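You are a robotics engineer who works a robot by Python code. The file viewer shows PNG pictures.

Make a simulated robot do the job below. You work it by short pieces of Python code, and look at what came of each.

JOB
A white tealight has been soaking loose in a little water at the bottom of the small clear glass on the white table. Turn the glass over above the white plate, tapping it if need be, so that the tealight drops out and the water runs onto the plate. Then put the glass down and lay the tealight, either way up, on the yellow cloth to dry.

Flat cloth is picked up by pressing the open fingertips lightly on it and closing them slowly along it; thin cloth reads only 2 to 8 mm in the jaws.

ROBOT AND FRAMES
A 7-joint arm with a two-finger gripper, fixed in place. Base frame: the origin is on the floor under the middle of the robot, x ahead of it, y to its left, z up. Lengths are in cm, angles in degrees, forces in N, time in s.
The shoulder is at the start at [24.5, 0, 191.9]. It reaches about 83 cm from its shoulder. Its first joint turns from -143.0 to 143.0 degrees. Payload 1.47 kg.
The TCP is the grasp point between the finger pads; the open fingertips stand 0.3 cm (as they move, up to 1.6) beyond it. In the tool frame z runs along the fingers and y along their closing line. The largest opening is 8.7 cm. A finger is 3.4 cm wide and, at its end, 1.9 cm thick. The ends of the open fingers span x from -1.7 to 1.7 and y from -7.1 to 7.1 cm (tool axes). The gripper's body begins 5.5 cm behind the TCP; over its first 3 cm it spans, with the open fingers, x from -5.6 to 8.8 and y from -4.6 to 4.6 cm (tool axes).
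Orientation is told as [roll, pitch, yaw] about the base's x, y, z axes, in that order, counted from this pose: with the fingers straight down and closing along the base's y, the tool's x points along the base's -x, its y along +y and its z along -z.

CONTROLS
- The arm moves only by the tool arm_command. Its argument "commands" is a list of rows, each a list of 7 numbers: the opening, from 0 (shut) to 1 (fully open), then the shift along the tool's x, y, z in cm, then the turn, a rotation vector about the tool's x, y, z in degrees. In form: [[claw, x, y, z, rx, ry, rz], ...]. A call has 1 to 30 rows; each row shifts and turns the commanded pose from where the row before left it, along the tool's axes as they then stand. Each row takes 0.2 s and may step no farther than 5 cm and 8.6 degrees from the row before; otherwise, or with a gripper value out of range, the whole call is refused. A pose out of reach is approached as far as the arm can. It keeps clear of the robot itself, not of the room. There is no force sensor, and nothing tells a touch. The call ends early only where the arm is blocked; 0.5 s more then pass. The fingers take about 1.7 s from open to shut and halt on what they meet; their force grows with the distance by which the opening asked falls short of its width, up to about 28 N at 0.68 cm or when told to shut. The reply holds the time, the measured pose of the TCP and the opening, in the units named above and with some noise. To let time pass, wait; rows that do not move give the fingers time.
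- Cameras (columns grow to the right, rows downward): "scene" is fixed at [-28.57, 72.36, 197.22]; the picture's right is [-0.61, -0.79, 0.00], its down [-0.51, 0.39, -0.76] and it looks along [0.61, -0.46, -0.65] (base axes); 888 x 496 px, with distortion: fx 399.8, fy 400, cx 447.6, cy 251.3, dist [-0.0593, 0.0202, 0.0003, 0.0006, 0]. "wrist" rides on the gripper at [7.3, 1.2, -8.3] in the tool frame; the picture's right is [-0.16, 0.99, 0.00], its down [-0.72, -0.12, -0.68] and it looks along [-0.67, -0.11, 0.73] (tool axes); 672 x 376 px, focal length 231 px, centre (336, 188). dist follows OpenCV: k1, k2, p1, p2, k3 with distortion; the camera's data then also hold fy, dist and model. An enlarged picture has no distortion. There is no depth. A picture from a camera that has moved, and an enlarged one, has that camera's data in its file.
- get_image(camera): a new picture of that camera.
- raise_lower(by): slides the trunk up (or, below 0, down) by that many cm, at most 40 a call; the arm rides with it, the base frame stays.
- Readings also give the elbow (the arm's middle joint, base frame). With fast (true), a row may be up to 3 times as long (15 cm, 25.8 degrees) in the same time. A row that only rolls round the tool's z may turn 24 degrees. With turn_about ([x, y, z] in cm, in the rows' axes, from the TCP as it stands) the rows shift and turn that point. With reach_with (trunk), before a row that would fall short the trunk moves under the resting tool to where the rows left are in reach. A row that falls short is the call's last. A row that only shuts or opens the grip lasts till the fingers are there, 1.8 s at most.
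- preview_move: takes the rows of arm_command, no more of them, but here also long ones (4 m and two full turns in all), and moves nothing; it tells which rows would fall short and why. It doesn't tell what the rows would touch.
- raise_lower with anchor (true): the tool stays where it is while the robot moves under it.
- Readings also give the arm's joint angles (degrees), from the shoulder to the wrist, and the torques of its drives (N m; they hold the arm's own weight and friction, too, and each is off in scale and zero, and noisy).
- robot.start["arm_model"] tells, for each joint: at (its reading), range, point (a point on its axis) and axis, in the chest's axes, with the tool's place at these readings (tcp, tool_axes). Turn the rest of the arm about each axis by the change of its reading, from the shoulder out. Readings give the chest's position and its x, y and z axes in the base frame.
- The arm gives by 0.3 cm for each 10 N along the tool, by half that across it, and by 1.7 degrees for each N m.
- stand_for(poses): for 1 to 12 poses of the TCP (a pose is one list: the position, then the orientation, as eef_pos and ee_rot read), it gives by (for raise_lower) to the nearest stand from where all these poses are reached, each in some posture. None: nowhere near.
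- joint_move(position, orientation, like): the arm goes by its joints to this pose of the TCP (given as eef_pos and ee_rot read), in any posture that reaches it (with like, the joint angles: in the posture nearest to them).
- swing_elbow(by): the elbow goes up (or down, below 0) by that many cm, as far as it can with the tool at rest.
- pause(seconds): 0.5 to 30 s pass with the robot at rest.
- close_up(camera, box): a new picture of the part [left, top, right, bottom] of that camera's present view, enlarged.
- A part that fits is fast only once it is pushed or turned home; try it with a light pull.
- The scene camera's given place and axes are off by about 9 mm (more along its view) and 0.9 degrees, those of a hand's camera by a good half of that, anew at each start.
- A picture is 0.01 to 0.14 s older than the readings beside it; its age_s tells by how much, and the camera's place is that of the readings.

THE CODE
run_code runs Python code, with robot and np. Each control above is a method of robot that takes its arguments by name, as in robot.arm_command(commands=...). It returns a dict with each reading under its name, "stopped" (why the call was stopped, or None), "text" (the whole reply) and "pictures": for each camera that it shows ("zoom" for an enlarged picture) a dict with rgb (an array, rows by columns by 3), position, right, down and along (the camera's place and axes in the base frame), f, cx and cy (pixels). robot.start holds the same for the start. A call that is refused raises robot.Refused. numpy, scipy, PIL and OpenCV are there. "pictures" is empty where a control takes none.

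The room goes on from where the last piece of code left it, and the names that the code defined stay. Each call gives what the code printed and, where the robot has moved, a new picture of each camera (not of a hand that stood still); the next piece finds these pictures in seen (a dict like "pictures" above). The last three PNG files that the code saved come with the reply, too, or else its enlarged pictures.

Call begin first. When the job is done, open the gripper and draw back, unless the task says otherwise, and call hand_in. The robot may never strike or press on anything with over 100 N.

Request:
begin()

```text
The code runs in /workdir/runs/start0.
t: 0.0
eef_pos: [7.83, 47.35, 163.88]
ee_rot: [0.0, 0.0, 0.0]
grip_width: 8.65
joint angles: [-95.3, 34.8, -9.4, 0.5, 4.8, -35.2, 114.9]
joint torques: [0.34, 13.44, 0.44, 3.74, -0.04, 0.18, -0.03]
elbow: [14.51, 32.57, 184.59]
trunk travel left (down, up): [-120.9, 3.1]
chest position: [0.03, 0.06, 183.5]
chest axes: [[1.0, -0.0002, 0.0], [0.0002, 1.0, 0.0], [0.0, 0.0, 1.0]]
at 0 s; pictures: scene, wrist
```

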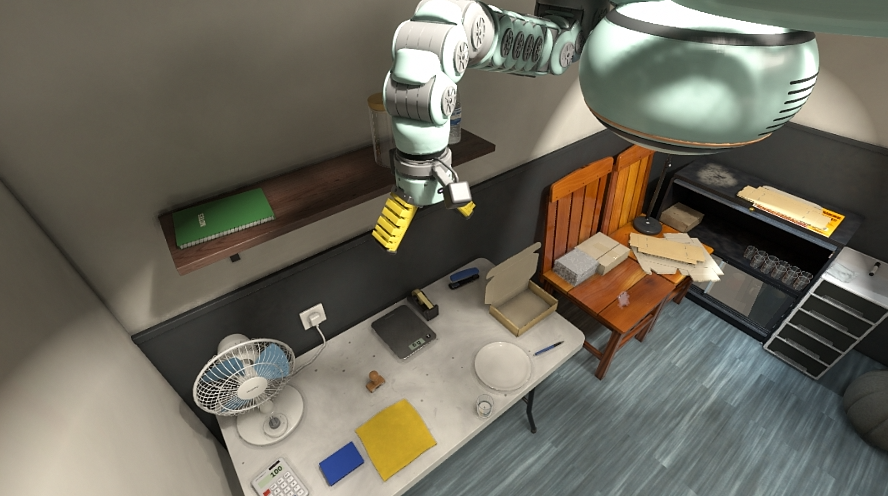

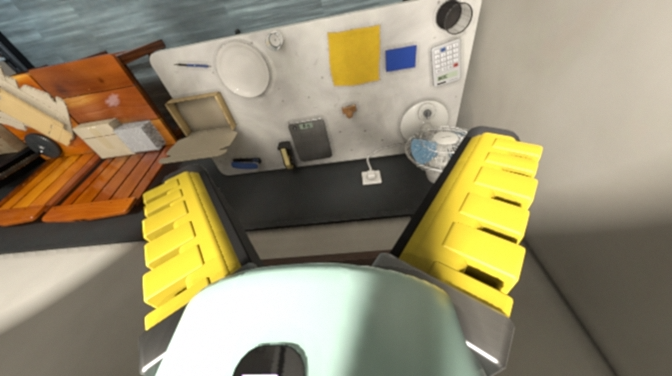

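```python
import pprint
s=robot.start
for k,v in s.items():
    if k!='pictures': print(k, v)
for c,p in s['pictures'].items():
    print(c,{k:v for k,v in p.items() if k!='rgb'})
z1=robot.close_up(camera='scene',box=[440,320,580,440])
z2=robot.close_up(camera='wrist',box=[200,10,340,110])
print(z1['text']);print(z2['text'])
```

```text
stopped None
text t: 0.0
eef_pos: [7.83, 47.35, 163.88]
ee_rot: [0.0, 0.0, 0.0]
grip_width: 8.65
joint angles: [-95.3, 34.8, -9.4, 0.5, 4.8, -35.2, 114.9]
joint torques: [0.34, 13.44, 0.44, 3.74, -0.04, 0.18, -0.03]
elbow: [14.51, 32.57, 184.59]
trunk travel left (down, up): [-120.9, 3.1]
chest position: [0.03, 0.06, 183.5]
chest axes: [[1.0, -0.0002, 0.0], [0.0002, 1.0, 0.0], [0.0, 0.0, 1.0]]
t 0.0
eef_pos [7.83, 47.35, 163.88]
ee_rot [0.0, 0.0, 0.0]
grip_width 8.65
joint angles [-95.3, 34.8, -9.4, 0.5, 4.8, -35.2, 114.9]
joint torques [0.34, 13.44, 0.44, 3.74, -0.04, 0.18, -0.03]
elbow [14.51, 32.57, 184.59]
trunk travel left (down, up) [-120.9, 3.1]
chest position [0.03, 0.06, 183.5]
chest axes [[1.0, -0.0002, 0.0], [0.0002, 1.0, 0.0], [0.0, 0.0, 1.0]]
arm_model {'at': [-95.28, 34.81, -9.42, 0.5, 4.83, -35.2, 114.89], 'range': [[-141.0, 141.0], [-24.0, 37.0], [-36.0, 36.0], [-17.0, 37.0], [-164.0, 164.0], [-39.0, 39.0], [-172.0, 172.0]], 'point': [[24.5, 0.0, 8.5], [23.85, 7.05, -5.49], [22.25, 15.98, -3.17], [14.63, 32.51, 1.49], [12.73, 36.61, 2.76], [7.77, 47.29, -1.36], [7.77, 47.29, -7.36]], 'axis': [[0.0, 0.0, -1.0], [2.9873, 0.2762, 0.0], [-0.0459, 0.496, -1.937], [3.6543, 1.5945, 0.3218], [-0.405, 0.8738, 0.2691], [2.7217, 1.2619, -0.0018], [-0.0006, -0.0002, -1.0]], 'slides': [False, False, False, False, False, False, False], 'tcp': [7.76, 47.29, -19.6], 'tool_axes': [[-1.0, 0.0002, 0.0006], [0.0002, 1.0, -0.0002], [-0.0006,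 -0.0002, -1.0]]}
scene {'position': array([-28.57,  72.36, 197.22]), 'right': array([-0.6086, -0.7935,  0.    ]), 'down': array([-0.5129,  0.3933, -0.7631]), 'along': array([ 0.6055, -0.4644, -0.6463]), 'f': 399.8, 'cx': 447.6, 'cy': 251.3, 'fy': 400.0, 'dist': array([-0.0593,  0.0202,  0.0003,  0.0006,  0.    ]), 'model': 'radial', 'age_s': 0.052}
wrist {'position': array([  0.59,  48.42, 172.14]), 'right': array([1.576e-01, 9.875e-01, 7.000e-04]), 'down': array([ 0.7241, -0.1161,  0.6797]), 'along': array([ 0.6714, -0.1066, -0.7335]), 'f': 231.2, 'cx': 336.0, 'cy': 188.0, 'age_s': 0.05}
4.05 times; it has an f, cx and cy of its own
3.76 times; it has an f, cx and cy of its own
at 0 s; pictures: 002_zoom.png, 003_zoom.png
```

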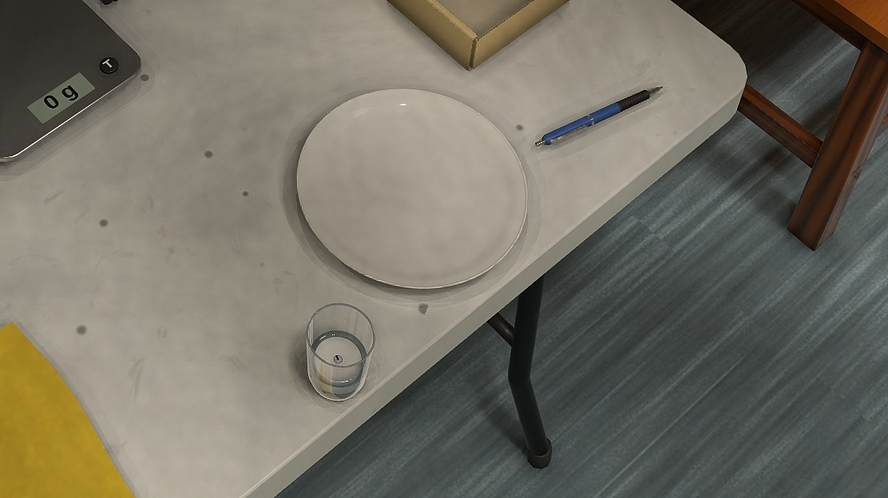

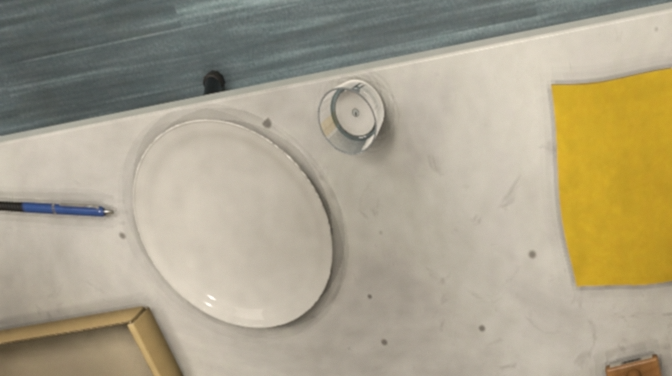

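```python
import cv2
from scipy.spatial.transform import Rotation as Rot
from PIL import Image
def ray(p,u,v):
    fy=p.get('fy',p['f'])
    if p.get('dist') is not None and np.any(p['dist']):
        K=np.array([[p['f'],0,p['cx']],[0,fy,p['cy']],[0,0,1]])
        x,y=cv2.undistortPoints(np.array([[[u,v]]],float),K,np.array(p['dist']))[0,0]
    else:
        x=(u-p['cx'])/p['f'];y=(v-p['cy'])/fy
    d=x*np.array(p['right'])+y*np.array(p['down'])+np.array(p['along'])
    return np.array(p['position'],float),d/np.linalg.norm(d)
def tri(*rs):
    A=np.zeros((3,3));b=np.zeros(3)
    for o,d in rs:
        M=np.eye(3)-np.outer(d,d);A+=M;b+=M@o
    X=np.linalg.solve(A,b)
    return X,[np.linalg.norm(np.cross(X-o,d)) for o,d in rs]
def onz(p,u,v,z):
    o,d=ray(p,u,v);return o+d*(z-o[2])/d[2]
def proj(p,X):
    X=np.atleast_2d(X)-p['position']
    x=X@p['right']/(X@p['along']);y=X@p['down']/(X@p['along'])
    if p.get('dist') is not None:
        k1,k2,p1,p2,k3=p['dist'];r2=x*x+y*y;g=1+k1*r2+k2*r2**2+k3*r2**3
        x,y=x*g+2*p1*x*y+p2*(r2+2*x*x),y*g+p1*(r2+2*y*y)+2*p2*x*y
    return np.stack([x*p['f']+p['cx'],y*p.get('fy',p['f'])+p['cy']],-1)
a=z1['pictures']['zoom'];b=z2['pictures']['zoom']
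print({k:v for k,v in a.items() if k!='rgb'});print({k:v for k,v in b.items() if k!='rgb'})
np.set_printoptions(precision=2,suppress=True)
for n,pa,pb in [('spot1',(423,309),(267,123)),('spot2',(519,128),(122,236)),('pen tip',(537,144),(112,212)),('wick',(338,358),(355,113)),('cloth',(14,323),(577,286)),('spot3',(81,330),(532,254)),('spot4',(103,223),(482,328)),('spot5',(208,154),(384,342)),('plate',(412,188),(233,223))]:
    print(n,tri(ray(a,*pa),ray(b,*pb)))
```

```text
{'position': array([-28.57,  72.36, 197.22]), 'right': array([-0.6086, -0.7935,  0.    ]), 'down': array([-0.5129,  0.3933, -0.7631]), 'along': array([ 0.6055, -0.4644, -0.6463]), 'f': 1618.3, 'cx': 187.0, 'cy': -278.5, 'age_s': 0.052}
{'position': array([  0.59,  48.42, 172.14]), 'right': array([1.576e-01, 9.875e-01, 7.000e-04]), 'down': array([ 0.7241, -0.1161,  0.6797]), 'along': array([ 0.6714, -0.1066, -0.7335]), 'f': 869.4, 'cx': 584.2, 'cy': 669.3, 'age_s': 0.05}
spot1 (array([13.  , 17.49, 81.2 ]), [np.float64(0.08233681609859488), np.float64(0.08233681609860091)])
spot2 (array([19.33,  0.68, 83.23]), [np.float64(0.17996509114353512), np.float64(0.17996509114354634)])
pen tip (array([17.11,  1.04, 83.74]), [np.float64(0.2398828833155012), np.float64(0.23988288331550428)])
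wick (array([13.26, 26.12, 83.14]), [np.float64(0.016616433522528985), np.float64(0.016616433522531355)])
cloth (array([32.1 , 42.77, 79.53]), [np.float64(0.08040021303067037), np.float64(0.08040021303066174)])
spot3 (array([28.38, 38.87, 79.49]), [np.float64(0.17183539921430538), np.float64(0.17183539921431987)])
spot4 (array([34.57, 32.32, 80.35]), [np.float64(0.2161407322916018), np.float64(0.21614073229159456)])
spot5 (array([33.75, 22.11, 81.95]), [np.float64(0.18731607312510978), np.float64(0.18731607312510776)])
plate (array([19.5 , 12.82, 85.54]), [np.float64(0.06702208934238865), np.float64(0.06702208934239147)])
at 0 s; pictures: none, as the robot has not moved
```

```python
S=s['pictures']['scene'];W=s['pictures']['wrist']
print(proj(S,[[0,0,183.5],[0,0,170],[0,0,160],[24.5,0,191.9],[7.83,47.35,163.88],[14.5,32.6,184.6]]))
for n,px in [('corner R',(586,338)),('back R',(482,258)),('front L',(400,495)),('box front',(518,337)),('box r',(557,312)),('scale',(404,345)),('stamp',(375,385)),('cloth',(396,438)),('fan',(270,415))]:
    print(n,onz(S,*px,80))
for poses in ([[13,26,100,0,0,0]],[[13,26,84,0,0,0]],[[13,26,84,0,-70,0]],[[13,26,84,0,70,0]],[[19,12,88,0,60,0]],[[19,12,88,0,-60,0]],[[22,50,82,0,0,0]]):
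    print(poses,robot.stand_for(poses=poses)['text'])
z=robot.close_up(camera='scene',box=[330,0,888,310])
```

```text
[[706.82  40.04]
 [676.22 123.76]
 [657.65 174.14]
 [588.4  -37.76]
 [430.89 229.11]
 [487.52  41.46]]
corner R [ 11.91 -22.13  80.  ]
back R [ 68.28 -21.21  80.  ]
front L [ 9.16 59.47 80.  ]
box front [27.49 -2.86 80.  ]
box r [ 26.74 -23.34  80.  ]
scale [49.73 31.9  80.  ]
stamp [42.03 48.16 80.  ]
cloth [22.95 52.04 80.  ]
fan [52.51 79.6  80.  ]
[[13, 26, 100, 0, 0, 0]] by: -30.0
[[13, 26, 84, 0, 0, 0]] by: -50.0
[[13, 26, 84, 0, -70, 0]] by: None
[[13, 26, 84, 0, 70, 0]] by: -60.0
[[19, 12, 88, 0, 60, 0]] by: -50.0
[[19, 12, 88, 0, -60, 0]] by: -50.0
[[22, 50, 82, 0, 0, 0]] by: -80.0
at 0 s; pictures: scene, wrist, 011_zoom.png
```

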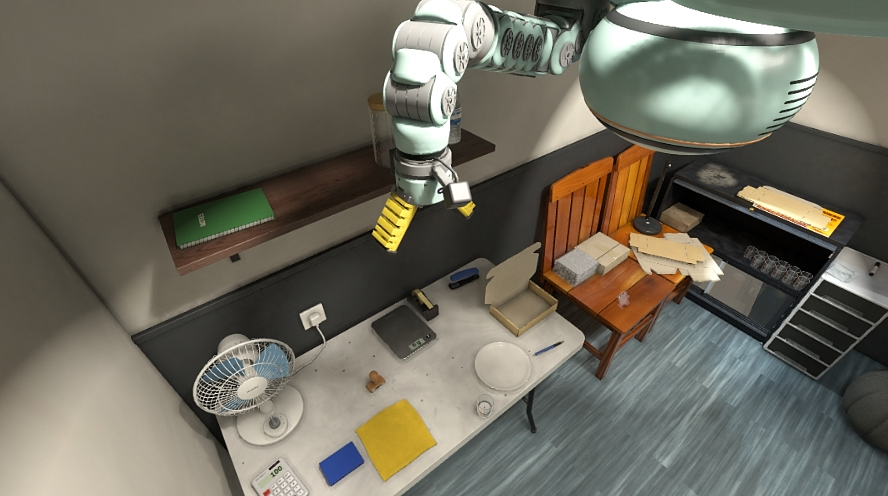

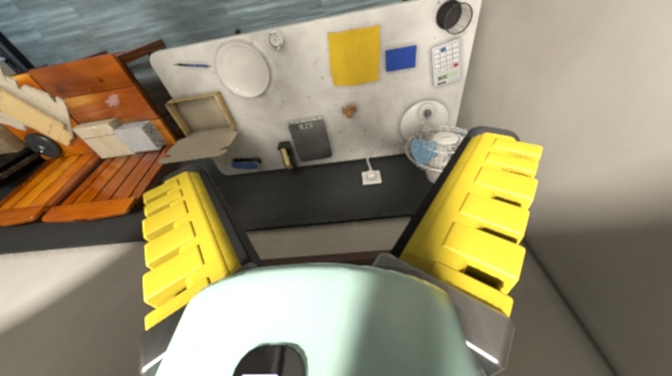

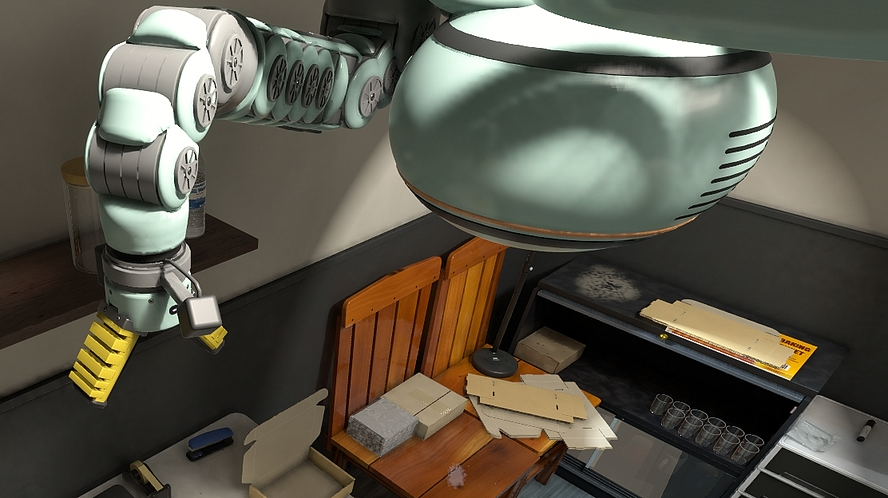

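```python
r=robot.raise_lower(by=-40)
print(r['text'])
```

```text
t: 5.8
eef_pos: [7.78, 47.21, 123.9]
ee_rot: [0.0, 0.0, 0.0]
grip_width: 8.65
joint angles: [-94.6, 34.9, -9.9, 0.3, 5.1, -34.9, 115.1]
joint torques: [0.47, 13.35, 0.59, 3.78, -0.06, 0.11, -0.08]
elbow: [14.56, 32.68, 145.01]
trunk travel left (down, up): [-80.9, 43.1]
chest position: [0.06, 0.08, 143.69]
chest axes: [[1.0, 0.0, 0.0], [0.0, 1.0, 0.0], [0.0, 0.0, 1.0]]
at 6 s; pictures: scene, wrist
```

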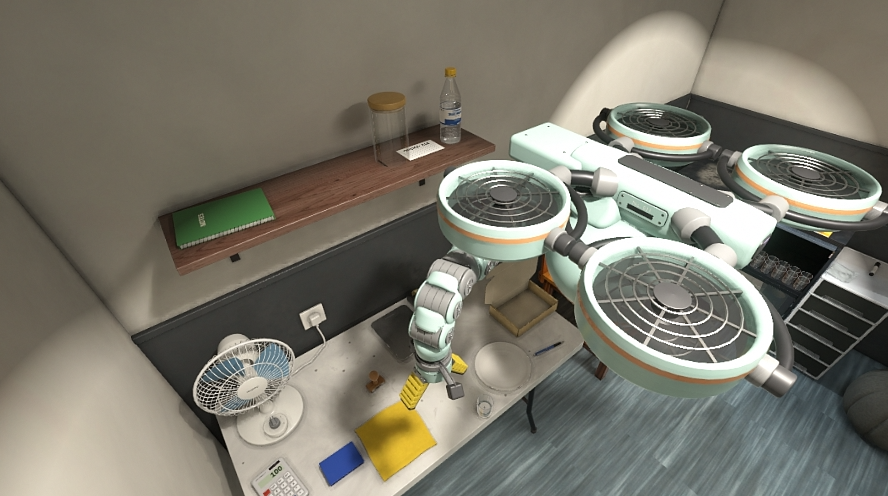

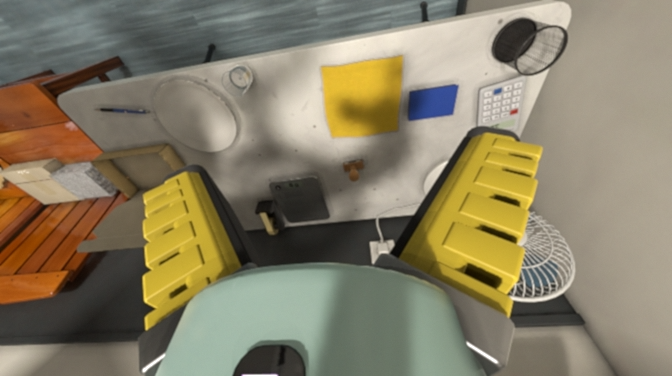

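```python
for z in (155,160,163,166,170):
    print(z,[onz(S,*p,z)[:2] for p in [(503,192),(672,297),(657,121),(812,178),(440,192),(510,138),(548,123)]])
for z in (120,125,130,135,140,145):
    print(z,[onz(S,*p,z)[:2] for p in [(160,215),(179,271),(495,146),(462,129)]])
for z in (75,77,80):
    print('table back',z,onz(S,482,258,z),onz(S,300,358,z))
W1=seen['wrist']
print({k:v for k,v in W1.items() if k!='rgb'})
z3=robot.close_up(camera='wrist',box=[140,40,340,160])
z4=robot.close_up(camera='wrist',box=[300,40,500,160])
```

```text
155 [array([18.75, 22.21]), array([-17.16,  22.28]), array([ 19.93, -37.23]), array([-17.8 , -36.34]), array([26.34, 32.15]), array([36.03,  3.34]), array([ 36.73, -11.49])]
160 [array([13.14, 28.15]), array([-18.51,  28.21]), array([ 14.18, -24.25]), array([-19.08, -23.46]), array([19.84, 36.91]), array([28.38, 11.51]), array([28.99, -1.56])]
163 [array([ 9.78, 31.71]), array([-19.33,  31.77]), array([ 10.74, -16.46]), array([-19.84, -15.74]), array([15.94, 39.77]), array([23.79, 16.42]), array([24.35,  4.4 ])]
166 [array([ 6.42, 35.27]), array([-20.14,  35.33]), array([ 7.29, -8.67]), array([-20.61,  -8.02]), array([12.04, 42.62]), array([19.2 , 21.32]), array([19.71, 10.35])]
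170 [array([ 1.93, 40.02]), array([-21.22,  40.08]), array([2.7 , 1.71]), array([-21.63,   2.28]), array([ 6.83, 46.43]), array([13.08, 27.86]), array([13.53, 18.3 ])]
120 [array([119.7 ,  83.93]), array([84.09, 83.88]), array([ 87.62, -42.83]), array([110.48, -42.83])]
125 [array([110.1 ,  83.18]), array([76.8 , 83.13]), array([ 80.1 , -35.37]), array([101.47, -35.37])]
130 [array([100.5 ,  82.43]), array([69.5 , 82.39]), array([ 72.58, -27.91]), array([ 92.47, -27.91])]
135 [array([90.9 , 81.68]), array([62.21, 81.64]), array([ 65.05, -20.46]), array([ 83.47, -20.45])]
140 [array([81.3 , 80.94]), array([54.91, 80.89]), array([ 57.53, -13.  ]), array([ 74.46, -13.  ])]
145 [array([71.7 , 80.19]), array([47.62, 80.15]), array([50.01, -5.54]), array([65.46, -5.54])]
table back 75 [ 72.41 -25.2   75.  ] [71.03 63.52 75.  ]
table back 77 [ 70.75 -23.6   77.  ] [69.4  63.67 77.  ]
table back 80 [ 68.28 -21.21  80.  ] [66.96 63.88 80.  ]
{'position': array([  0.48,  48.48, 132.18]), 'right': array([0.16, 0.99, 0.  ]), 'down': array([ 0.72, -0.12,  0.68]), 'along': array([ 0.67, -0.11, -0.73]), 'f': 231.2, 'cx': 336.0, 'cy': 188.0, 'age_s': 0.05}
at 6 s; pictures: 015_zoom.png, 016_zoom.png
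```

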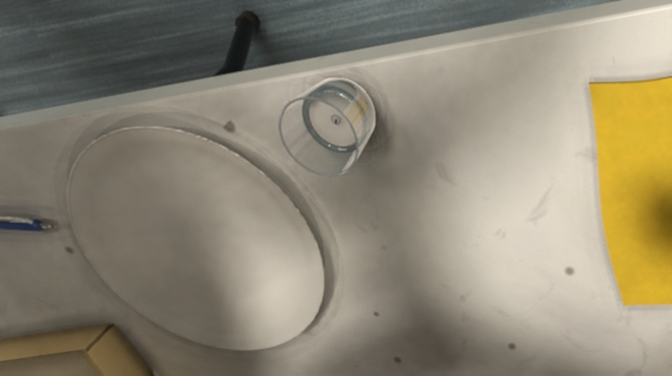

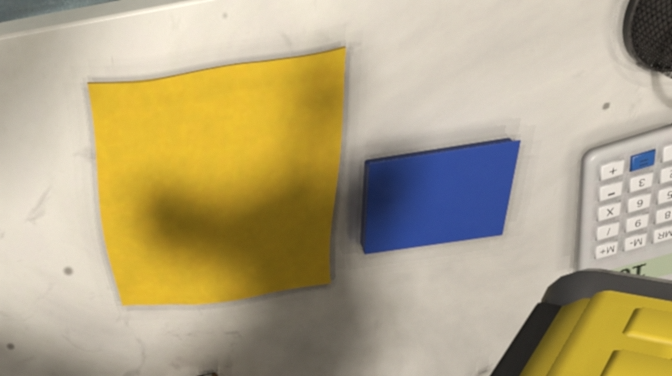

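```python
R0=np.diag([-1.,1,-1])
def rpy2R(e): return Rot.from_euler('xyz',e,degrees=True).as_matrix()@R0
def R2rpy(R): return Rot.from_matrix(R@R0.T).as_euler('xyz',degrees=True)
last=r
def pose(): return np.array(last['eef_pos'],float),rpy2R(last['ee_rot'])
def rows_path(path,grip,start=None):
    p,R=start if start is not None else pose()
    rows=[]
    for i,(q,Q) in enumerate(path):
        g=grip[i] if hasattr(grip,'__len__') else grip
        rows.append([float(g)]+[float(x) for x in R.T@(q-p)]+[float(x) for x in Rot.from_matrix(R.T@Q).as_rotvec(degrees=True)])
        p,R=q,Q
    return rows
def interp(p,R,q,Q,ds=3.,da=6.):
    rv=Rot.from_matrix(R.T@Q).as_rotvec()
    n=max(1,int(np.ceil(max(np.linalg.norm(q-p)/ds,np.degrees(np.linalg.norm(rv))/da))))
    return [(p+(q-p)*i/n,R@Rot.from_rotvec(rv*i/n).as_matrix()) for i in range(1,n+1)]
def brief(r): print('t',r['t'],'pos',r['eef_pos'],'rot',r['ee_rot'],'w',r['grip_width'],'q',r['joint angles'],'elbow',r['elbow'],'chest z',r['chest position'][2],'STOP',r['stopped'])
def send(rows,**kw):
    global last
    for i in range(0,len(rows),30):
        last=robot.arm_command(commands=rows[i:i+30],**kw)
        if last['stopped']: 
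            print(last['text']);break
    brief(last);return last
def goto(q,Q=None,grip=1,ds=3.,da=6.,pv=False):
    p,R=pose()
    if Q is None: Q=R
    elif np.shape(Q)==(3,): Q=rpy2R(Q)
    rows=rows_path(interp(p,R,np.array(q,float),Q,ds,da),grip)
    if pv: print(robot.preview_move(commands=rows[:30])['text']);return
    return send(rows)
goto([18,22,108],[0,20,0],pv=True)
goto([18,22,108],[0,0,0],pv=True)
goto([20,22,108],[0,25,0],pv=True)
```

```text
would fall short: row 3, 4, 5, 6, 7, 8, 9, 10, 11 (row 3: joint 3, 6 at its end (1 is at the shoulder); short by 1.7 cm and 1.0 degrees; the last pose is in reach with the trunk moved by 5.0 cm; with reach_with the robot looks for a place from which the rows are in reach)
would fall short: row 3, 4, 5, 6, 7, 8, 9, 10, 11 (row 3: joint 3, 6 at its end (1 is at the shoulder); short by 1.4 cm and 0.0 degrees; the last pose is in reach with the trunk moved by 5.0 cm; with reach_with the robot looks for a place from which the rows are in reach)
would fall short: row 3, 4, 5, 6, 7, 8, 9, 10, 11 (row 3: joint 3, 6 at its end (1 is at the shoulder); short by 1.9 cm and 1.0 degrees; another posture of the arm reaches the last pose; with reach_with the robot looks for a place from which the rows are in reach)
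at 6 s; pictures: scene, wrist
```

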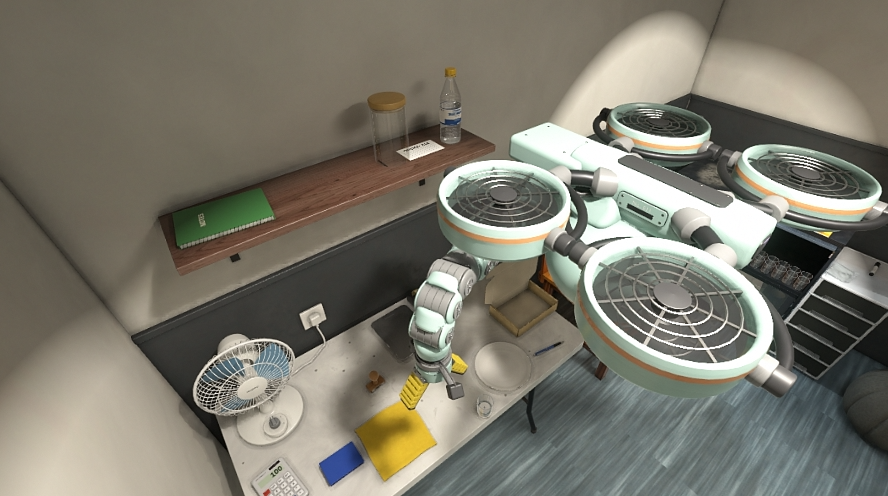

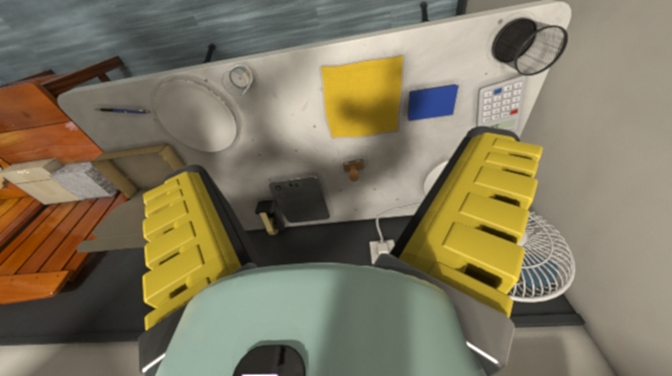

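```python
M=s['arm_model']
AT=np.array(M['at']);RG=np.array(M['range']);PT=np.array(M['point']);AX=np.array(M['axis'])
TCP0=np.array(M['tcp']);TA=np.array(M['tool_axes']).T
AN=np.linalg.norm(AX,axis=1);AU=AX/AN[:,None]
def rodr(k,a):
    K=np.array([[0,-k[2],k[1]],[k[2],0,-k[0]],[-k[1],k[0],0]])
    return np.eye(3)+np.sin(a)*K+(1-np.cos(a))*K@K
def fk(q,cz=0,full=False):
    R=np.eye(3);t=np.array([0,0,cz],float);pts=[];axs=[]
    for i in range(7):
        pts.append(R@PT[i]+t);axs.append(R@AX[i])
        Ri=rodr(AU[i],np.radians(q[i]-AT[i])*AN[i])
        t=t+R@(PT[i]-Ri@PT[i]);R=R@Ri
    p=R@TCP0+t;Q=R@TA
    return (p,Q,np.array(pts),np.array(axs)) if full else (p,Q)
p,Q,pts,axs=fk(np.zeros(7),0,True)
print(p,Q,pts,axs,sep='\n')
print(fk(last['joint angles'],last['chest position'][2]),last['eef_pos'])
def ik(pt,Qt,q0,cz,margin=0.0,it=60,center=0.0):
    q=np.array(q0,float);lo=RG[:,0]+margin/AN;hi=RG[:,1]-margin/AN
    q=np.clip(q,lo,hi);mid=(lo+hi)/2;half=(hi-lo)/2
    for k in range(it):
        p,Q,pts,axs=fk(q,cz,True)
        e=np.r_[pt-p,20*Rot.from_matrix(Qt@Q.T).as_rotvec()]
        au=axs/AN[:,None]
        J=np.vstack([np.cross(au,p-pts).T,20*au.T])
        free=np.ones(7,bool)
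        g=-center*((q-mid)/half)**3/np.radians(half*AN)
        for _ in range(4):
            Jf=J*free
            Ji=Jf.T@np.linalg.inv(Jf@Jf.T+0.5*np.eye(6))
            d=Ji@e+(np.eye(7)-Ji@Jf)@(g*free)
            bad=((q<=lo+1e-6)&(d<0)|(q>=hi-1e-6)&(d>0))&free
            if not bad.any():break
            free&=~bad
        m=np.abs(d).max()
        if m>0.3:d*=0.3/m
        q=np.clip(q+np.degrees(d)/AN,lo,hi)
        if m<2e-4:break
    p,Q=fk(q,cz)
    return q,np.linalg.norm(pt-p),np.degrees(np.linalg.norm(Rot.from_matrix(Qt@Q.T).as_rotvec()))
def marg(q): return (np.minimum(q-RG[:,0],RG[:,1]-q)*AN).min()
rng=np.random.default_rng(0)
def iks(pt,Qt,cz,n=12,center=0.1):
    out=[]
    for i in range(n):
        q,e,a=ik(np.array(pt,float),Qt,rng.uniform(RG[:,0],RG[:,1])*0.8,cz,center=center)
        if e<0.2 and a<0.5 and not any(np.abs((q-o)*AN).max()<15 for o in out): out.append(q)
    return sorted(out,key=lambda q:-marg(q))
import time;t0=time.time()
for cz in (143,133,123):
    for q in iks([13,26,84],R0,cz): print(cz,q,marg(q))
print(time.time()-t0)
```

```text
[ 24.66   0.77 -66.77]
[[-1. -0. -0.]
 [-0.  1.  0.]
 [ 0.  0. -1.]]
[[ 24.5    0.     8.5 ]
 [ 31.58  -0.    -5.49]
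 [ 31.57   0.77 -14.82]
 [ 31.81   0.77 -33.61]
 [ 31.81   0.77 -38.3 ]
 [ 24.67   0.77 -48.53]
 [ 24.67   0.77 -54.53]]
[[ 0.  0. -1.]
 [ 0. -3.  0.]
 [-2. -0.  0.]
 [ 0. -4. -0.]
 [-0.  0. -1.]
 [ 0. -3. -0.]
 [-0.  0. -1.]]
(array([  7.79,  47.27, 124.01]), array([[-1., -0., -0.],
       [-0.,  1.,  0.],
       [ 0.,  0., -1.]])) [7.78, 47.21, 123.9]
143 [-65.38   5.99 -12.65  -2.41 111.46   8.64 -39.91] 46.69849391992015
143 [-74.39  10.4   -9.6   -7.2  102.91   5.59 -18.84] 39.19957192612871
143 [-73.82   3.69 -20.21  11.79 -43.16 -22.81 102.13] 31.589047814620542
143 [-63.98   5.74 -23.54   3.71 -57.12 -18.8  122.19] 24.927102800176176
143 [-119.35    4.6     4.31   17.94    8.39  -28.57  116.66] 21.651089107324736
143 [-107.99   14.98   -8.49  -12.36 -104.94   -4.12 -134.55] 18.575500916585966
143 [-132.17    4.59    6.48    4.34 -156.84   11.21  -70.56] 7.155884643999032
133 [ 21.71 -12.   -14.4   -1.37  30.83  16.51 -60.79] 36.00434932497817
133 [103.97 -14.34  13.13   1.6  -28.12  14.44 -64.11] 28.993587058758084
133 [  3.98 -17.34 -18.62  10.63  56.14   8.89 -88.01] 19.985061280889724
133 [-82.92   1.32 -27.24  24.1  -55.01 -32.54  77.67] 17.52397548091187
133 [112.65 -13.56  22.24  -9.07 147.87 -29.04 101.77] 16.134710628068273
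133 [   7.09  -18.45  -26.11    2.06 -149.56  -20.82  111.01] 14.435881111054295
133 [115.4  -17.66  22.82  -1.73 152.97 -23.75 113.14] 11.031374315871938
133 [ 32.9  -20.55  -9.81  12.25  33.56   5.59 -82.73] 10.342264597272486
133 [-64.58  17.9  -19.18 -15.84  81.63   7.27  16.12] 4.642624427031868
123 [-139.71    3.16   19.88   20.71 -140.78   31.3   -44.88] 1.2865974553787396
123 [-131.39    6.21   33.55   29.44   78.5   -39.    160.18] 0.0
123 [-94.     6.1  -33.61  29.88 -79.32 -39.    63.35] 0.0
123 [-74.33  31.29 -35.94 -17.     9.31  -7.82 137.62] 0.0
1.028374433517456
at 6 s; pictures: none, as the robot has not moved
```

```python
c=z3['pictures']['zoom'];d=z4['pictures']['zoom']
for n,pb,pc,cam in [('spot1',(267,123),(230,126),c),('spot2',(122,236),(69,250),c),('wick',(355,113),(336,120),c),('cloth',(577,286),(624,305),c),('cloth2',(552,85),(590,83),c),('spot3',(532,254),(569,271),c),('spot4',(482,328),(512,346),c),('spot5',(384,342),(397,360),c),('spot6',(370,296),(376,314),c)]:
    print(n,tri(ray(b,*pb),ray(cam,*pc)))
for cz in (143.7,150,155):
    for q in iks([12,22,103],R0,cz,n=20): print(cz,q,marg(q))
```

```text
spot1 (array([13.85, 15.47, 75.08]), [np.float64(0.030536210753169438), np.float64(0.03053621075317729)])
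spot2 (array([21.19, -3.88, 74.4 ]), [np.float64(0.06137888608855464), np.float64(0.06137888608855426)])
wick (array([13.95, 24.87, 78.18]), [np.float64(0.039161935851420096), np.float64(0.0391619358514239)])
cloth (array([33.41, 42.27, 75.36]), [np.float64(0.1993135868953103), np.float64(0.1993135868953175)])
cloth2 (array([14.88, 43.04, 76.65]), [np.float64(0.1702816829647426), np.float64(0.17028168296474655)])
spot3 (array([29.43, 38.15, 75.35]), [np.float64(0.18348185907937006), np.float64(0.1834818590793643)])
spot4 (array([36.36, 31.05, 74.86]), [np.float64(0.16579135693781485), np.float64(0.16579135693779976)])
spot5 (array([36.11, 19.8 , 74.94]), [np.float64(0.13759741767637554), np.float64(0.13759741767636754)])
spot6 (array([30.9 , 19.97, 75.22]), [np.float64(0.1337554679990195), np.float64(0.1337554679990121)])
143.7 [-82.24  -2.74 -24.41  21.97 130.94  26.79 -96.12] 23.18850495541367
143.7 [ 35.79 -11.31  -9.78 -12.1   16.21  28.07 -48.69] 19.599134135559357
143.7 [-12.32  -0.42 -28.33 -14.3   60.44  24.61 -15.77] 10.792617669523667
143.7 [-101.12    4.    -33.23   31.76  -78.24  -37.88   64.05] 3.360377334720197
143.7 [ -34.61  -23.79  -36.     19.77   74.72    6.12 -110.4 ] 0.0
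150 [ 47.73 -11.28  -3.97  -7.6    7.3   21.57 -55.31] 37.60939015178862
150 [ 62.97 -11.59   1.57  -7.34  -2.85  21.41 -59.93] 37.220012158162675
150 [  6.4   -6.42 -17.88  -8.89  37.7   21.5  -38.19] 32.43695557604525
150 [-80.19  -3.11 -19.19  17.78 137.95  22.07 -87.11] 26.04679581364305
150 [121.22  -5.7   20.47  -7.69 -45.2   20.66 -81.58] 19.784540568345008
150 [-90.01  -0.39 -30.65  27.46 -62.4  -32.75  72.51] 10.697526601655845
150 [  -9.51  -21.27  -32.45    9.14 -146.73  -15.59  102.87] 7.091483257243044
150 [-137.87    0.45   10.94   18.52 -157.48   25.53  -48.16] 3.1344566384767063
150 [105.36 -23.22  22.3    6.9  161.2  -16.4  129.95] 2.348063182125484
155 [ 39.71 -11.7   -5.81  -2.2   13.43  15.09 -56.  ] 36.91185825772138
155 [ -9.09  -4.24 -18.26  -5.18  50.19  16.36 -38.33] 35.48969369583149
155 [ 64.   -12.49   1.65  -1.55  -3.77  14.6  -59.26] 34.53510142621756
155 [-71.35  -3.72 -17.64  13.22 132.64  16.79 -81.73] 31.359541270214716
155 [-29.73   2.34 -20.8   -8.29  65.25  15.51 -20.24] 30.39904065530797
155 [  0.78 -16.64 -14.69  11.35  66.3    6.73 -89.02] 22.072762221468608
155 [-83.32  -1.44 -26.46  23.46 -52.76 -29.33  80.26] 19.073200813954884
155 [ 18.17 -18.49  -9.96  12.18  53.5    4.64 -87.47] 16.543415144442065
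155 [ 43.85 -20.11  -2.65  13.93  29.05   1.8  -77.4 ] 11.679372560807591
155 [ -15.2    -2.66  -30.36  -12.85 -118.3   -26.28  161.52] 10.475679307120219
155 [-117.51   20.56    0.05  -14.97    1.51   -0.59  115.93] 8.105095727856215
155 [-106.2    20.05   -1.78  -15.74   32.6     1.1    76.74] 5.057629507750905
155 [ -65.43   14.16  -32.86  -16.5   -90.21  -14.08 -148.01] 1.9947958163364254
155 [-134.63    0.55    7.46   14.73 -163.01   20.55  -54.05] 0.9932071820502748
at 6 s; pictures: none, as the robot has not moved
```

```python
last=robot.raise_lower(by=5);brief(last)
cz=last['chest position'][2]
sol=iks([12,20,100],R0,cz,n=30)
for q in sol: print(q,marg(q))
q,e,a_=ik(np.array([12,20,100.]),R0,[-80,-3,-19,18,138,22,-87],cz,center=0.1);print(q,e,a_)
last=robot.joint_move(position=[12,20,100],orientation=[0,0,0],like=list(map(float,q)));brief(last)
```

```text
t 7.0 pos [7.89, 47.32, 128.86] rot [0.0, 0.0, 0.0] w 8.65 q [-95.4, 34.8, -9.3, 0.5, 4.7, -35.2, 114.8] elbow [14.8, 32.53, 149.71] chest z 148.48 STOP None
[ 73.04  -9.96   5.73  -7.9  -11.19  20.82 -62.03] 36.41360331856072
[ 94.71  -8.36  12.65  -7.9  -26.09  20.55 -70.28] 36.39368571696734
[ 44.74  -9.89  -3.89  -8.28   7.57  21.09 -52.02] 34.85996855824861
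[ 28.29  -8.73  -9.36  -8.67  18.8   21.14 -45.46] 33.33534211734642
[-70.97  -6.7  -21.03  17.04 129.52  18.22 -91.22] 29.93218668395847
[  2.42  -4.85 -17.07  -9.76  37.84  20.79 -31.9 ] 28.970410158438057
[-90.84  -1.91 -29.52  27.63 -58.92 -31.64  73.29] 12.962802844281578
[-48.94  11.48 -23.71 -15.58  69.11  13.52  17.25] 5.6609864758831945
[   8.25  -22.54  -23.14    9.31 -154.52  -13.25  107.59] 4.375576521337404
[100.23 -22.64  20.72   7.89 158.86 -14.51 134.73] 4.073864841342876
[-137.91   -0.66    8.97   18.53 -161.21   24.31  -47.15] 2.7938712291289187
[ 49.07 -23.75  -8.12  19.37 -43.13  -2.52 -21.6 ] 0.75299387097296
[ 64.13 -23.82   7.65  19.76  34.84  -2.81 -84.13] 0.5267861355513788
[118.3   -4.75  29.92 -16.91 123.   -30.81  80.92] 0.37611177893338527
[-131.87    0.19   16.24   30.48   37.06  -39.    150.45] 0.0
[-67.49  -7.55 -21.84  16.82 126.21  17.4  -92.76] 0.0006100007213008192 0.0018476279336033196
t 13.4 pos [11.97, 19.82, 100.08] rot [0.0, 0.0, 0.1] w 8.65 q [-107.3, -2.9, -31.3, 29.4, 118.3, 31.5, -97.0] elbow [10.01, 4.13, 123.93] chest z 148.49 STOP None
at 13 s; pictures: scene, wrist
```

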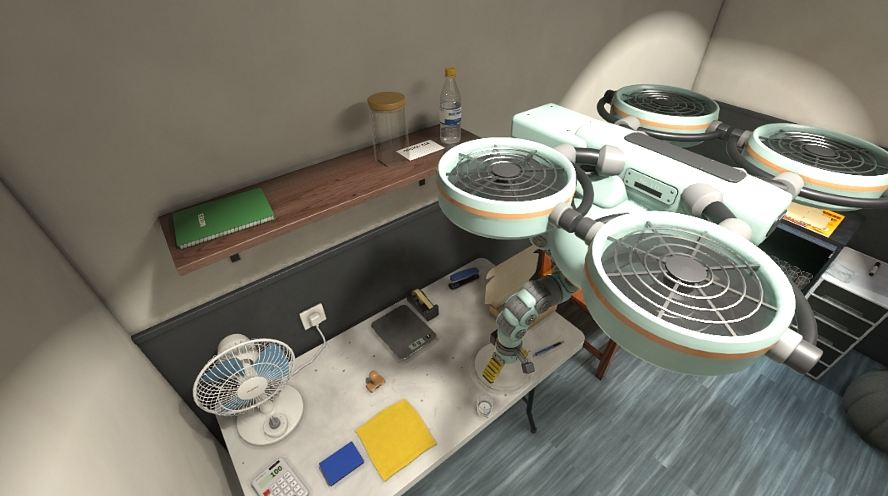

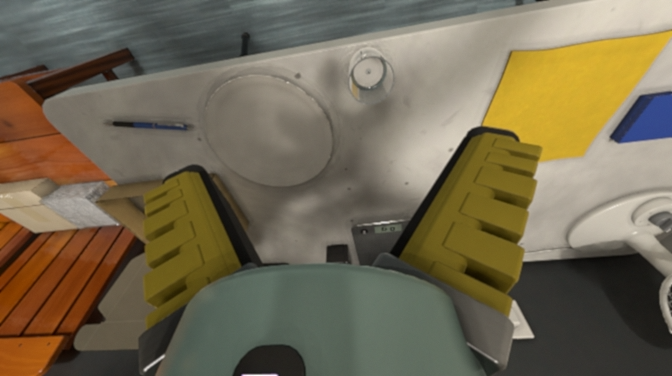

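```python
g1=robot.close_up(camera='wrist',box=[315,38,427,108])['pictures']['zoom']
p1=robot.close_up(camera='wrist',box=[170,55,410,200])['pictures']['zoom']
s1=robot.close_up(camera='scene',box=[420,365,568,448])['pictures']['zoom']
```

```text
at 13 s; pictures: 024_zoom.png, 025_zoom.png, 026_zoom.png
```

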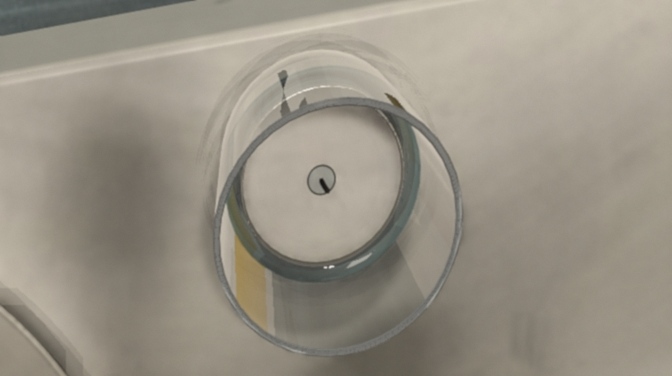

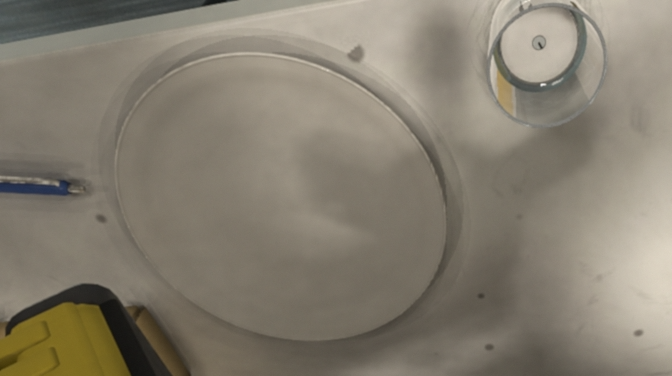

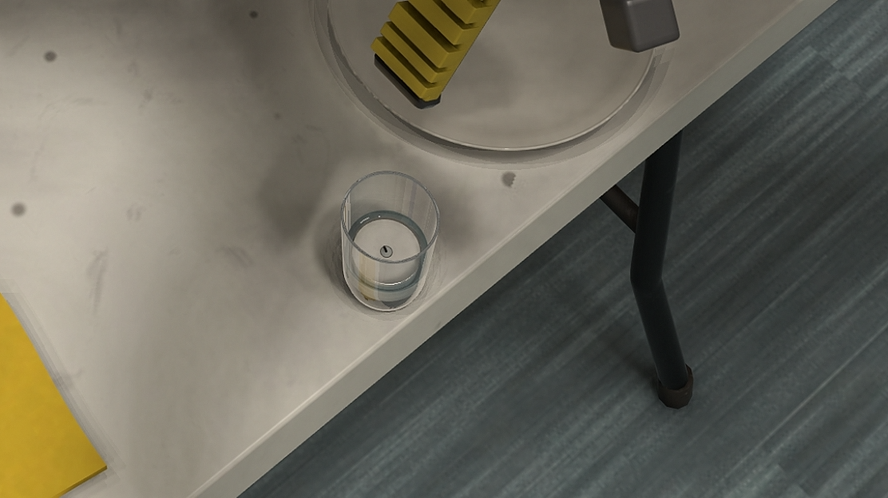

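```python
def jm(p,Q,like=None):
    global last
    if np.shape(Q)==(3,): Q=rpy2R(Q)
    kw={} if like is None else {'like':[float(x) for x in like]}
    last=robot.joint_move(position=[float(x) for x in p],orientation=[float(x) for x in R2rpy(Q)],**kw);brief(last)
P1=pose()
goto([18,32,97],[0,0,-100],pv=True)
goto([18,32,97],[0,0,-100])
P2=pose()
g2=robot.get_image(camera='wrist')['pictures']['wrist']
print(proj(g2,[[14,25,78],[20,10,76]]))
```

```text
every row is in reach
t 17.3 pos [18.1, 32.27, 96.9] rot [0.2, 0.0, -100.3] w 8.65 q [-61.6, 2.7, -28.6, 16.6, 123.1, 28.4, 1.5] elbow [15.49, 16.82, 122.66] chest z 148.31 STOP None
[[325.55 134.54]
 [388.92 190.74]]
at 17 s; pictures: scene, wrist
```

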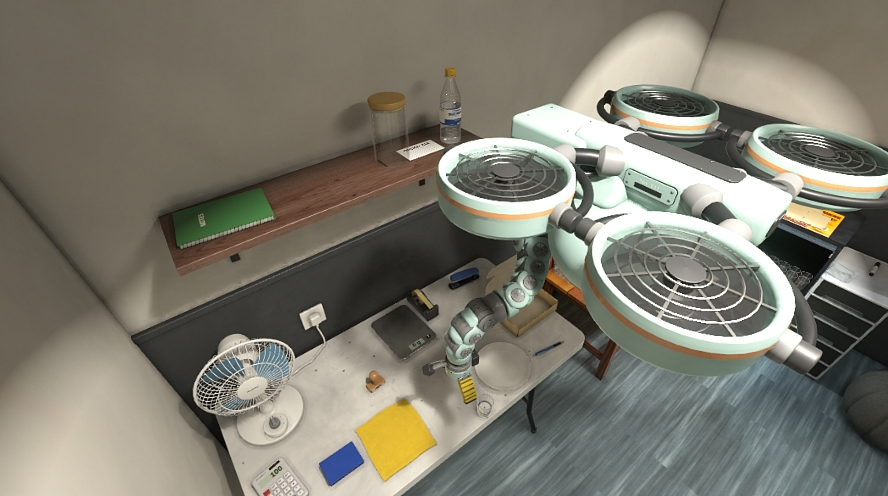

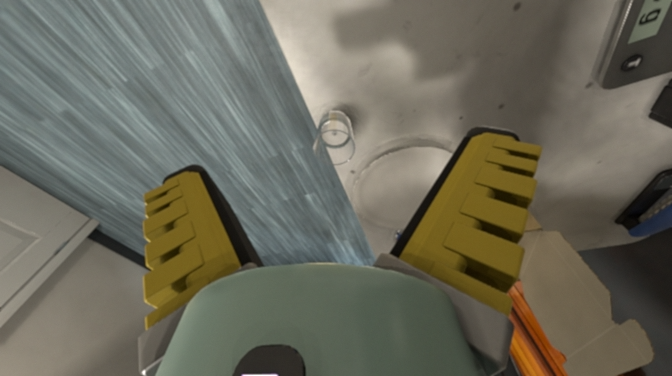

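```python
g2=robot.close_up(camera='wrist',box=[280,100,400,172])['pictures']['zoom']
p2=robot.close_up(camera='wrist',box=[300,80,560,240])['pictures']['zoom']
s2=robot.close_up(camera='scene',box=[430,315,578,398])['pictures']['zoom']
```

```text
at 17 s; pictures: 031_zoom.png, 032_zoom.png, 033_zoom.png
```

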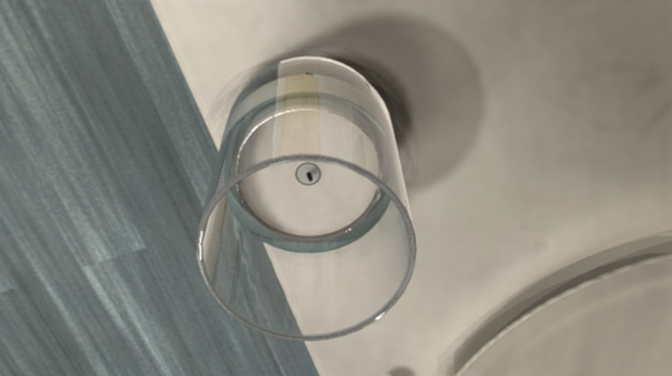

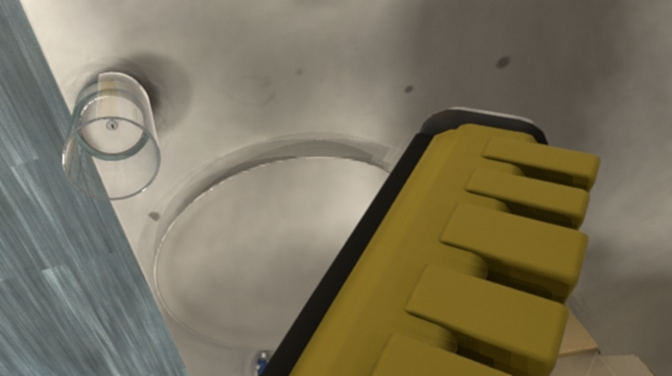

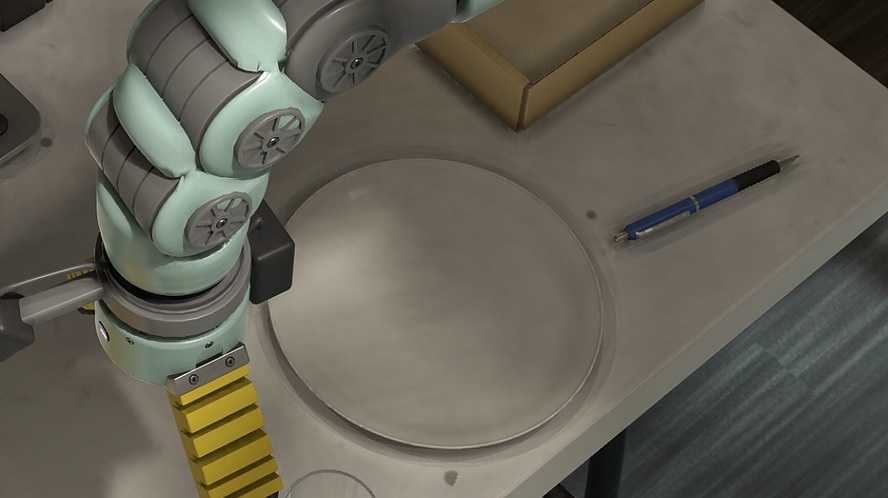

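```python
from scipy.optimize import least_squares
cams={'a':(a,'s'),'s1':(s1,'s'),'s2':(s2,'s'),'b':(b,'w'),'c':(c,'w'),'p1':(p1,'w'),'p2':(p2,'w'),'g1':(g1,'w'),'g2':(g2,'w')}
obs={'spot1':dict(a=(423,309),b=(267,123),c=(230,126),p1=(356,53),p2=(154,215.5),s1=(509,179),s2=(451,478)),
'spot2':dict(a=(519,128),b=(122,236),c=(69,250),p1=(101,218),s2=(591,215)),
'spot5':dict(a=(208,154),b=(384,342),c=(397,360),p1=(489,347),p2=(503,62)),
'spot6':dict(a=(245,194),b=(370,296),c=(376,314),p1=(481,296),p2=(409,89),s1=(253,15)),
'spot4':dict(a=(103,223),b=(482,328),c=(512,346),p1=(639,333),s1=(50,57)),
'spot3':dict(a=(81,330),b=(532,254),c=(569,271),s1=(18,210)),
'wick':dict(g1=(321.5,179.5),g2=(308,174),s1=(386,251.5),c=(336,120),b=(355,113),p1=(539,43),p2=(112,125))}
circ={'rim':dict(g1=[(340,98),(463,215),(327,355),(214,245),(250,143),(428,125),(425,312),(245,322)],g2=[(305,155),(416,245),(308,340),(197,250),(230,183),(385,181),(385,315),(232,314)],s1=[(388,171),(439,217),(392,263),(341,217)]),
'plate':dict(p1=[(245,53),(116,160),(320,341),(446,215),(380,103),(150,90),(170,272),(412,298)],p2=[(310,156),(155,275),(200,195),(385,170),(185,330)],s2=[(420,159),(602,320),(450,447),(290,215),(540,203),(320,400),(560,410)],a=[(400,89),(527,195),(420,288),(297,182)]),
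'tea':dict(g1=[(240,190),(402,165),(318,263),(262,243),(378,232)],g2=[(236,170),(382,170),(310,237),(305,108)])}
def adj(p,dx):
    B=np.array([p['right'],p['down'],p['along']]).T
    B2=B@Rot.from_rotvec(dx[3:],degrees=True).as_matrix()
    q=dict(p);q['position']=p['position']+B@dx[:3];q['right'],q['down'],q['along']=B2.T
    return q
names=list(obs);cn=list(circ)
def unpack(x):
    dw,ds_,zt=x[:6],x[6:12],x[12];P={};i=13
    for n in names:
        if n.startswith('spot'):P[n]=np.r_[x[i:i+2],zt];i+=2
        else:P[n]=x[i:i+3];i+=3
    C={n:x[i+4*k:i+4*k+4] for k,n in enumerate(cn)}
    return dw,ds_,zt,P,C
def res(x):
    dw,ds_,zt,P,C=unpack(x)
    cc={k:adj(p,dw if t=='w' else ds_) for k,(p,t) in cams.items()}
    r=[dw[:3]/0.3,dw[3:]/0.3,ds_[:3]/0.6,ds_[3:]/0.55]
    for n in names:
        for k,uv in obs[n].items():
            dist=np.linalg.norm(P[n]-cc[k]['position']);sig=np.hypot(1.0,0.06*cc[k]['f']/dist)
            r.append((proj(cc[k],P[n])[0]-uv)/sig)
    for n in cn:
        for k,L in circ[n].items():
            r.append(np.array([(np.linalg.norm(onz(cc[k],*uv,C[n][2])[:2]-C[n][:2])-C[n][3])/(0.08 if n!='plate' else 0.15) for uv in L]))
    return np.concatenate(r)
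x0=np.r_[np.zeros(12),75,13.8,15.5,21,-4,36,20,31,20,36,31,29,38,14,25,78,14,25,82,2.7,21,8,77,9,14,25,78,1.9]
o=least_squares(res,x0);dw,dsn,zt,P,C=unpack(o.x)
print(dw,dsn,zt,P,C,np.sqrt(np.mean(o.fun**2)),sep='\n')
sd=np.sqrt(np.diag(np.linalg.inv(o.jac.T@o.jac)));print(sd)
G1=adj(g1,dw);G2=adj(g2,dw);PP1=adj(p1,dw);PP2=adj(p2,dw);SS=adj(S,dsn)
print('edge',onz(G1,0,80,zt),onz(G1,440,3,zt),onz(G2,152,0,zt),onz(G2,318,375,zt))
for uv in [(305,56),(345,66)]: print('base',np.linalg.norm(onz(G2,*uv,zt+0.1)[:2]-C['rim'][:2]))
for n,px in [('corner R',(586,338)),('box front',(518,337)),('box r',(557,312)),('box l',(490,311)),('scale',(401,361)),('scale',(438,338)),('stamp',(375,385)),('cloth',(396,438)),('c1',(405,399)),('c2',(438,443)),('c3',(385,481)),('c4',(355,431)),('pen',(534,355)),('pen',(564,341))]:
    print(n,onz(SS,*px,zt))
```

```text
[ 0.32  0.16  0.2  -0.29 -0.41 -0.49]
[ 0.1  -0.05 -0.16 -0.16  0.35  0.57]
73.98314219020945
{'spot1': array([14.73, 14.11, 73.98]), 'spot2': array([22.1 , -5.28, 73.98]), 'spot5': array([37.41, 18.66, 73.98]), 'spot6': array([32.21, 18.69, 73.98]), 'spot4': array([37.54, 30.15, 73.98]), 'spot3': array([30.64, 37.33, 73.98]), 'wick': array([14.85, 23.67, 76.71])}
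{'rim': array([14.86, 23.66, 80.47,  2.65]), 'plate': array([23.07,  7.65, 76.04,  9.89]), 'tea': array([14.85, 23.64, 76.72,  1.92])}
0.5284300741389986
[0.05 0.2  0.21 0.06 0.09 0.1  0.43 0.45 0.34 0.18 0.17 0.17 0.31 0.05
 0.06 0.09 0.1  0.08 0.07 0.07 0.06 0.08 0.07 0.08 0.07 0.04 0.04 0.31
 0.03 0.04 0.3  0.02 0.08 0.1  0.33 0.05 0.05 0.04 0.32 0.03]
edge [12.22 16.22 73.98] [12.23 26.85 73.98] [12.11 28.34 73.98] [12.09 15.03 73.98]
base 2.054013455763805
base 2.0067162575739794
corner R [ 12.66 -26.62  73.98]
box front [29.25 -6.66 73.98]
box r [ 28.19 -28.05  73.98]
box l [45.51 -7.15 73.98]
scale [47.89 34.25 73.98]
scale [47.82 17.52 73.98]
stamp [45.26 46.66 73.98]
cloth [25.25 50.95 73.98]
c1 [34.54 41.4  73.98]
c2 [15.99 41.62 73.98]
c3 [16.6  60.3  73.98]
c4 [35.05 59.98 73.98]
pen [19.84 -5.38 73.98]
pen [ 17.03 -18.94  73.98]
at 17 s; pictures: none, as the robot has not moved
```

```python
ZT=74.0;GL=np.array([14.86,23.66]);PL=np.array([23.07,7.65])
def ori(psi,th):
    ps,t=np.radians([psi,th])
    z=np.array([np.cos(t)*np.cos(ps),np.cos(t)*np.sin(ps),-np.sin(t)])
    x=np.array([np.sin(t)*np.cos(ps),np.sin(t)*np.sin(ps),np.cos(t)])
    return np.array([x,np.cross(z,x),z]).T
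import warnings;warnings.filterwarnings('ignore')
for psi in (0,20,35,50,65,-30,-60):
  for th in (5,15,25):
    print(psi,th,robot.stand_for(poses=[[*GL,77.5,*map(float,R2rpy(ori(psi,th)))]])['text'],end=' | ')
    for cz in (114,118,122,126,130):
        so=iks([*GL,77.5],ori(psi,th),cz,n=6)
        print(cz,int(marg(so[0])) if so else '-',end='; ')
    print()
```

```text
0 5 by: None | 114 0; 118 1; 122 -; 126 -; 130 -; 
0 15 by: None | 114 1; 118 9; 122 -; 126 -; 130 -; 
0 25 by: -30.0 | 114 17; 118 17; 122 17; 126 -; 130 -; 
20 5 by: None | 114 16; 118 11; 122 -; 126 -; 130 -; 
20 15 by: -40.0 | 114 27; 118 12; 122 21; 126 -; 130 -; 
20 25 by: -30.0 | 114 20; 118 18; 122 18; 126 15; 130 -; 
35 5 by: -40.0 | 114 23; 118 30; 122 17; 126 -; 130 -; 
35 15 by: -40.0 | 114 35; 118 29; 122 33; 126 10; 130 -; 
35 25 by: -30.0 | 114 33; 118 37; 122 19; 126 34; 130 0; 
50 5 by: -40.0 | 114 15; 118 37; 122 7; 126 -; 130 -; 
50 15 by: -30.0 | 114 15; 118 35; 122 30; 126 31; 130 -; 
50 25 by: -30.0 | 114 35; 118 32; 122 36; 126 39; 130 25; 
65 5 by: -30.0 | 114 27; 118 18; 122 36; 126 21; 130 -; 
65 15 by: -30.0 | 114 16; 118 29; 122 33; 126 22; 130 0; 
65 25 by: -30.0 | 114 6; 118 21; 122 43; 126 38; 130 27; 
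-30 5 by: None | 114 -; 118 -; 122 -; 126 -; 130 -; 
-30 15 by: None | 114 1; 118 -; 122 -; 126 -; 130 -; 
-30 25 by: -40.0 | 114 6; 118 3; 122 -; 126 -; 130 -; 
-60 5 by: None | 114 -; 118 -; 122 -; 126 -; 130 -; 
-60 15 by: None | 114 -; 118 -; 122 -; 126 -; 130 -; 
-60 25 by: None | 114 2; 118 -; 122 -; 126 -; 130 -;
at 17 s; pictures: scene, wrist
```

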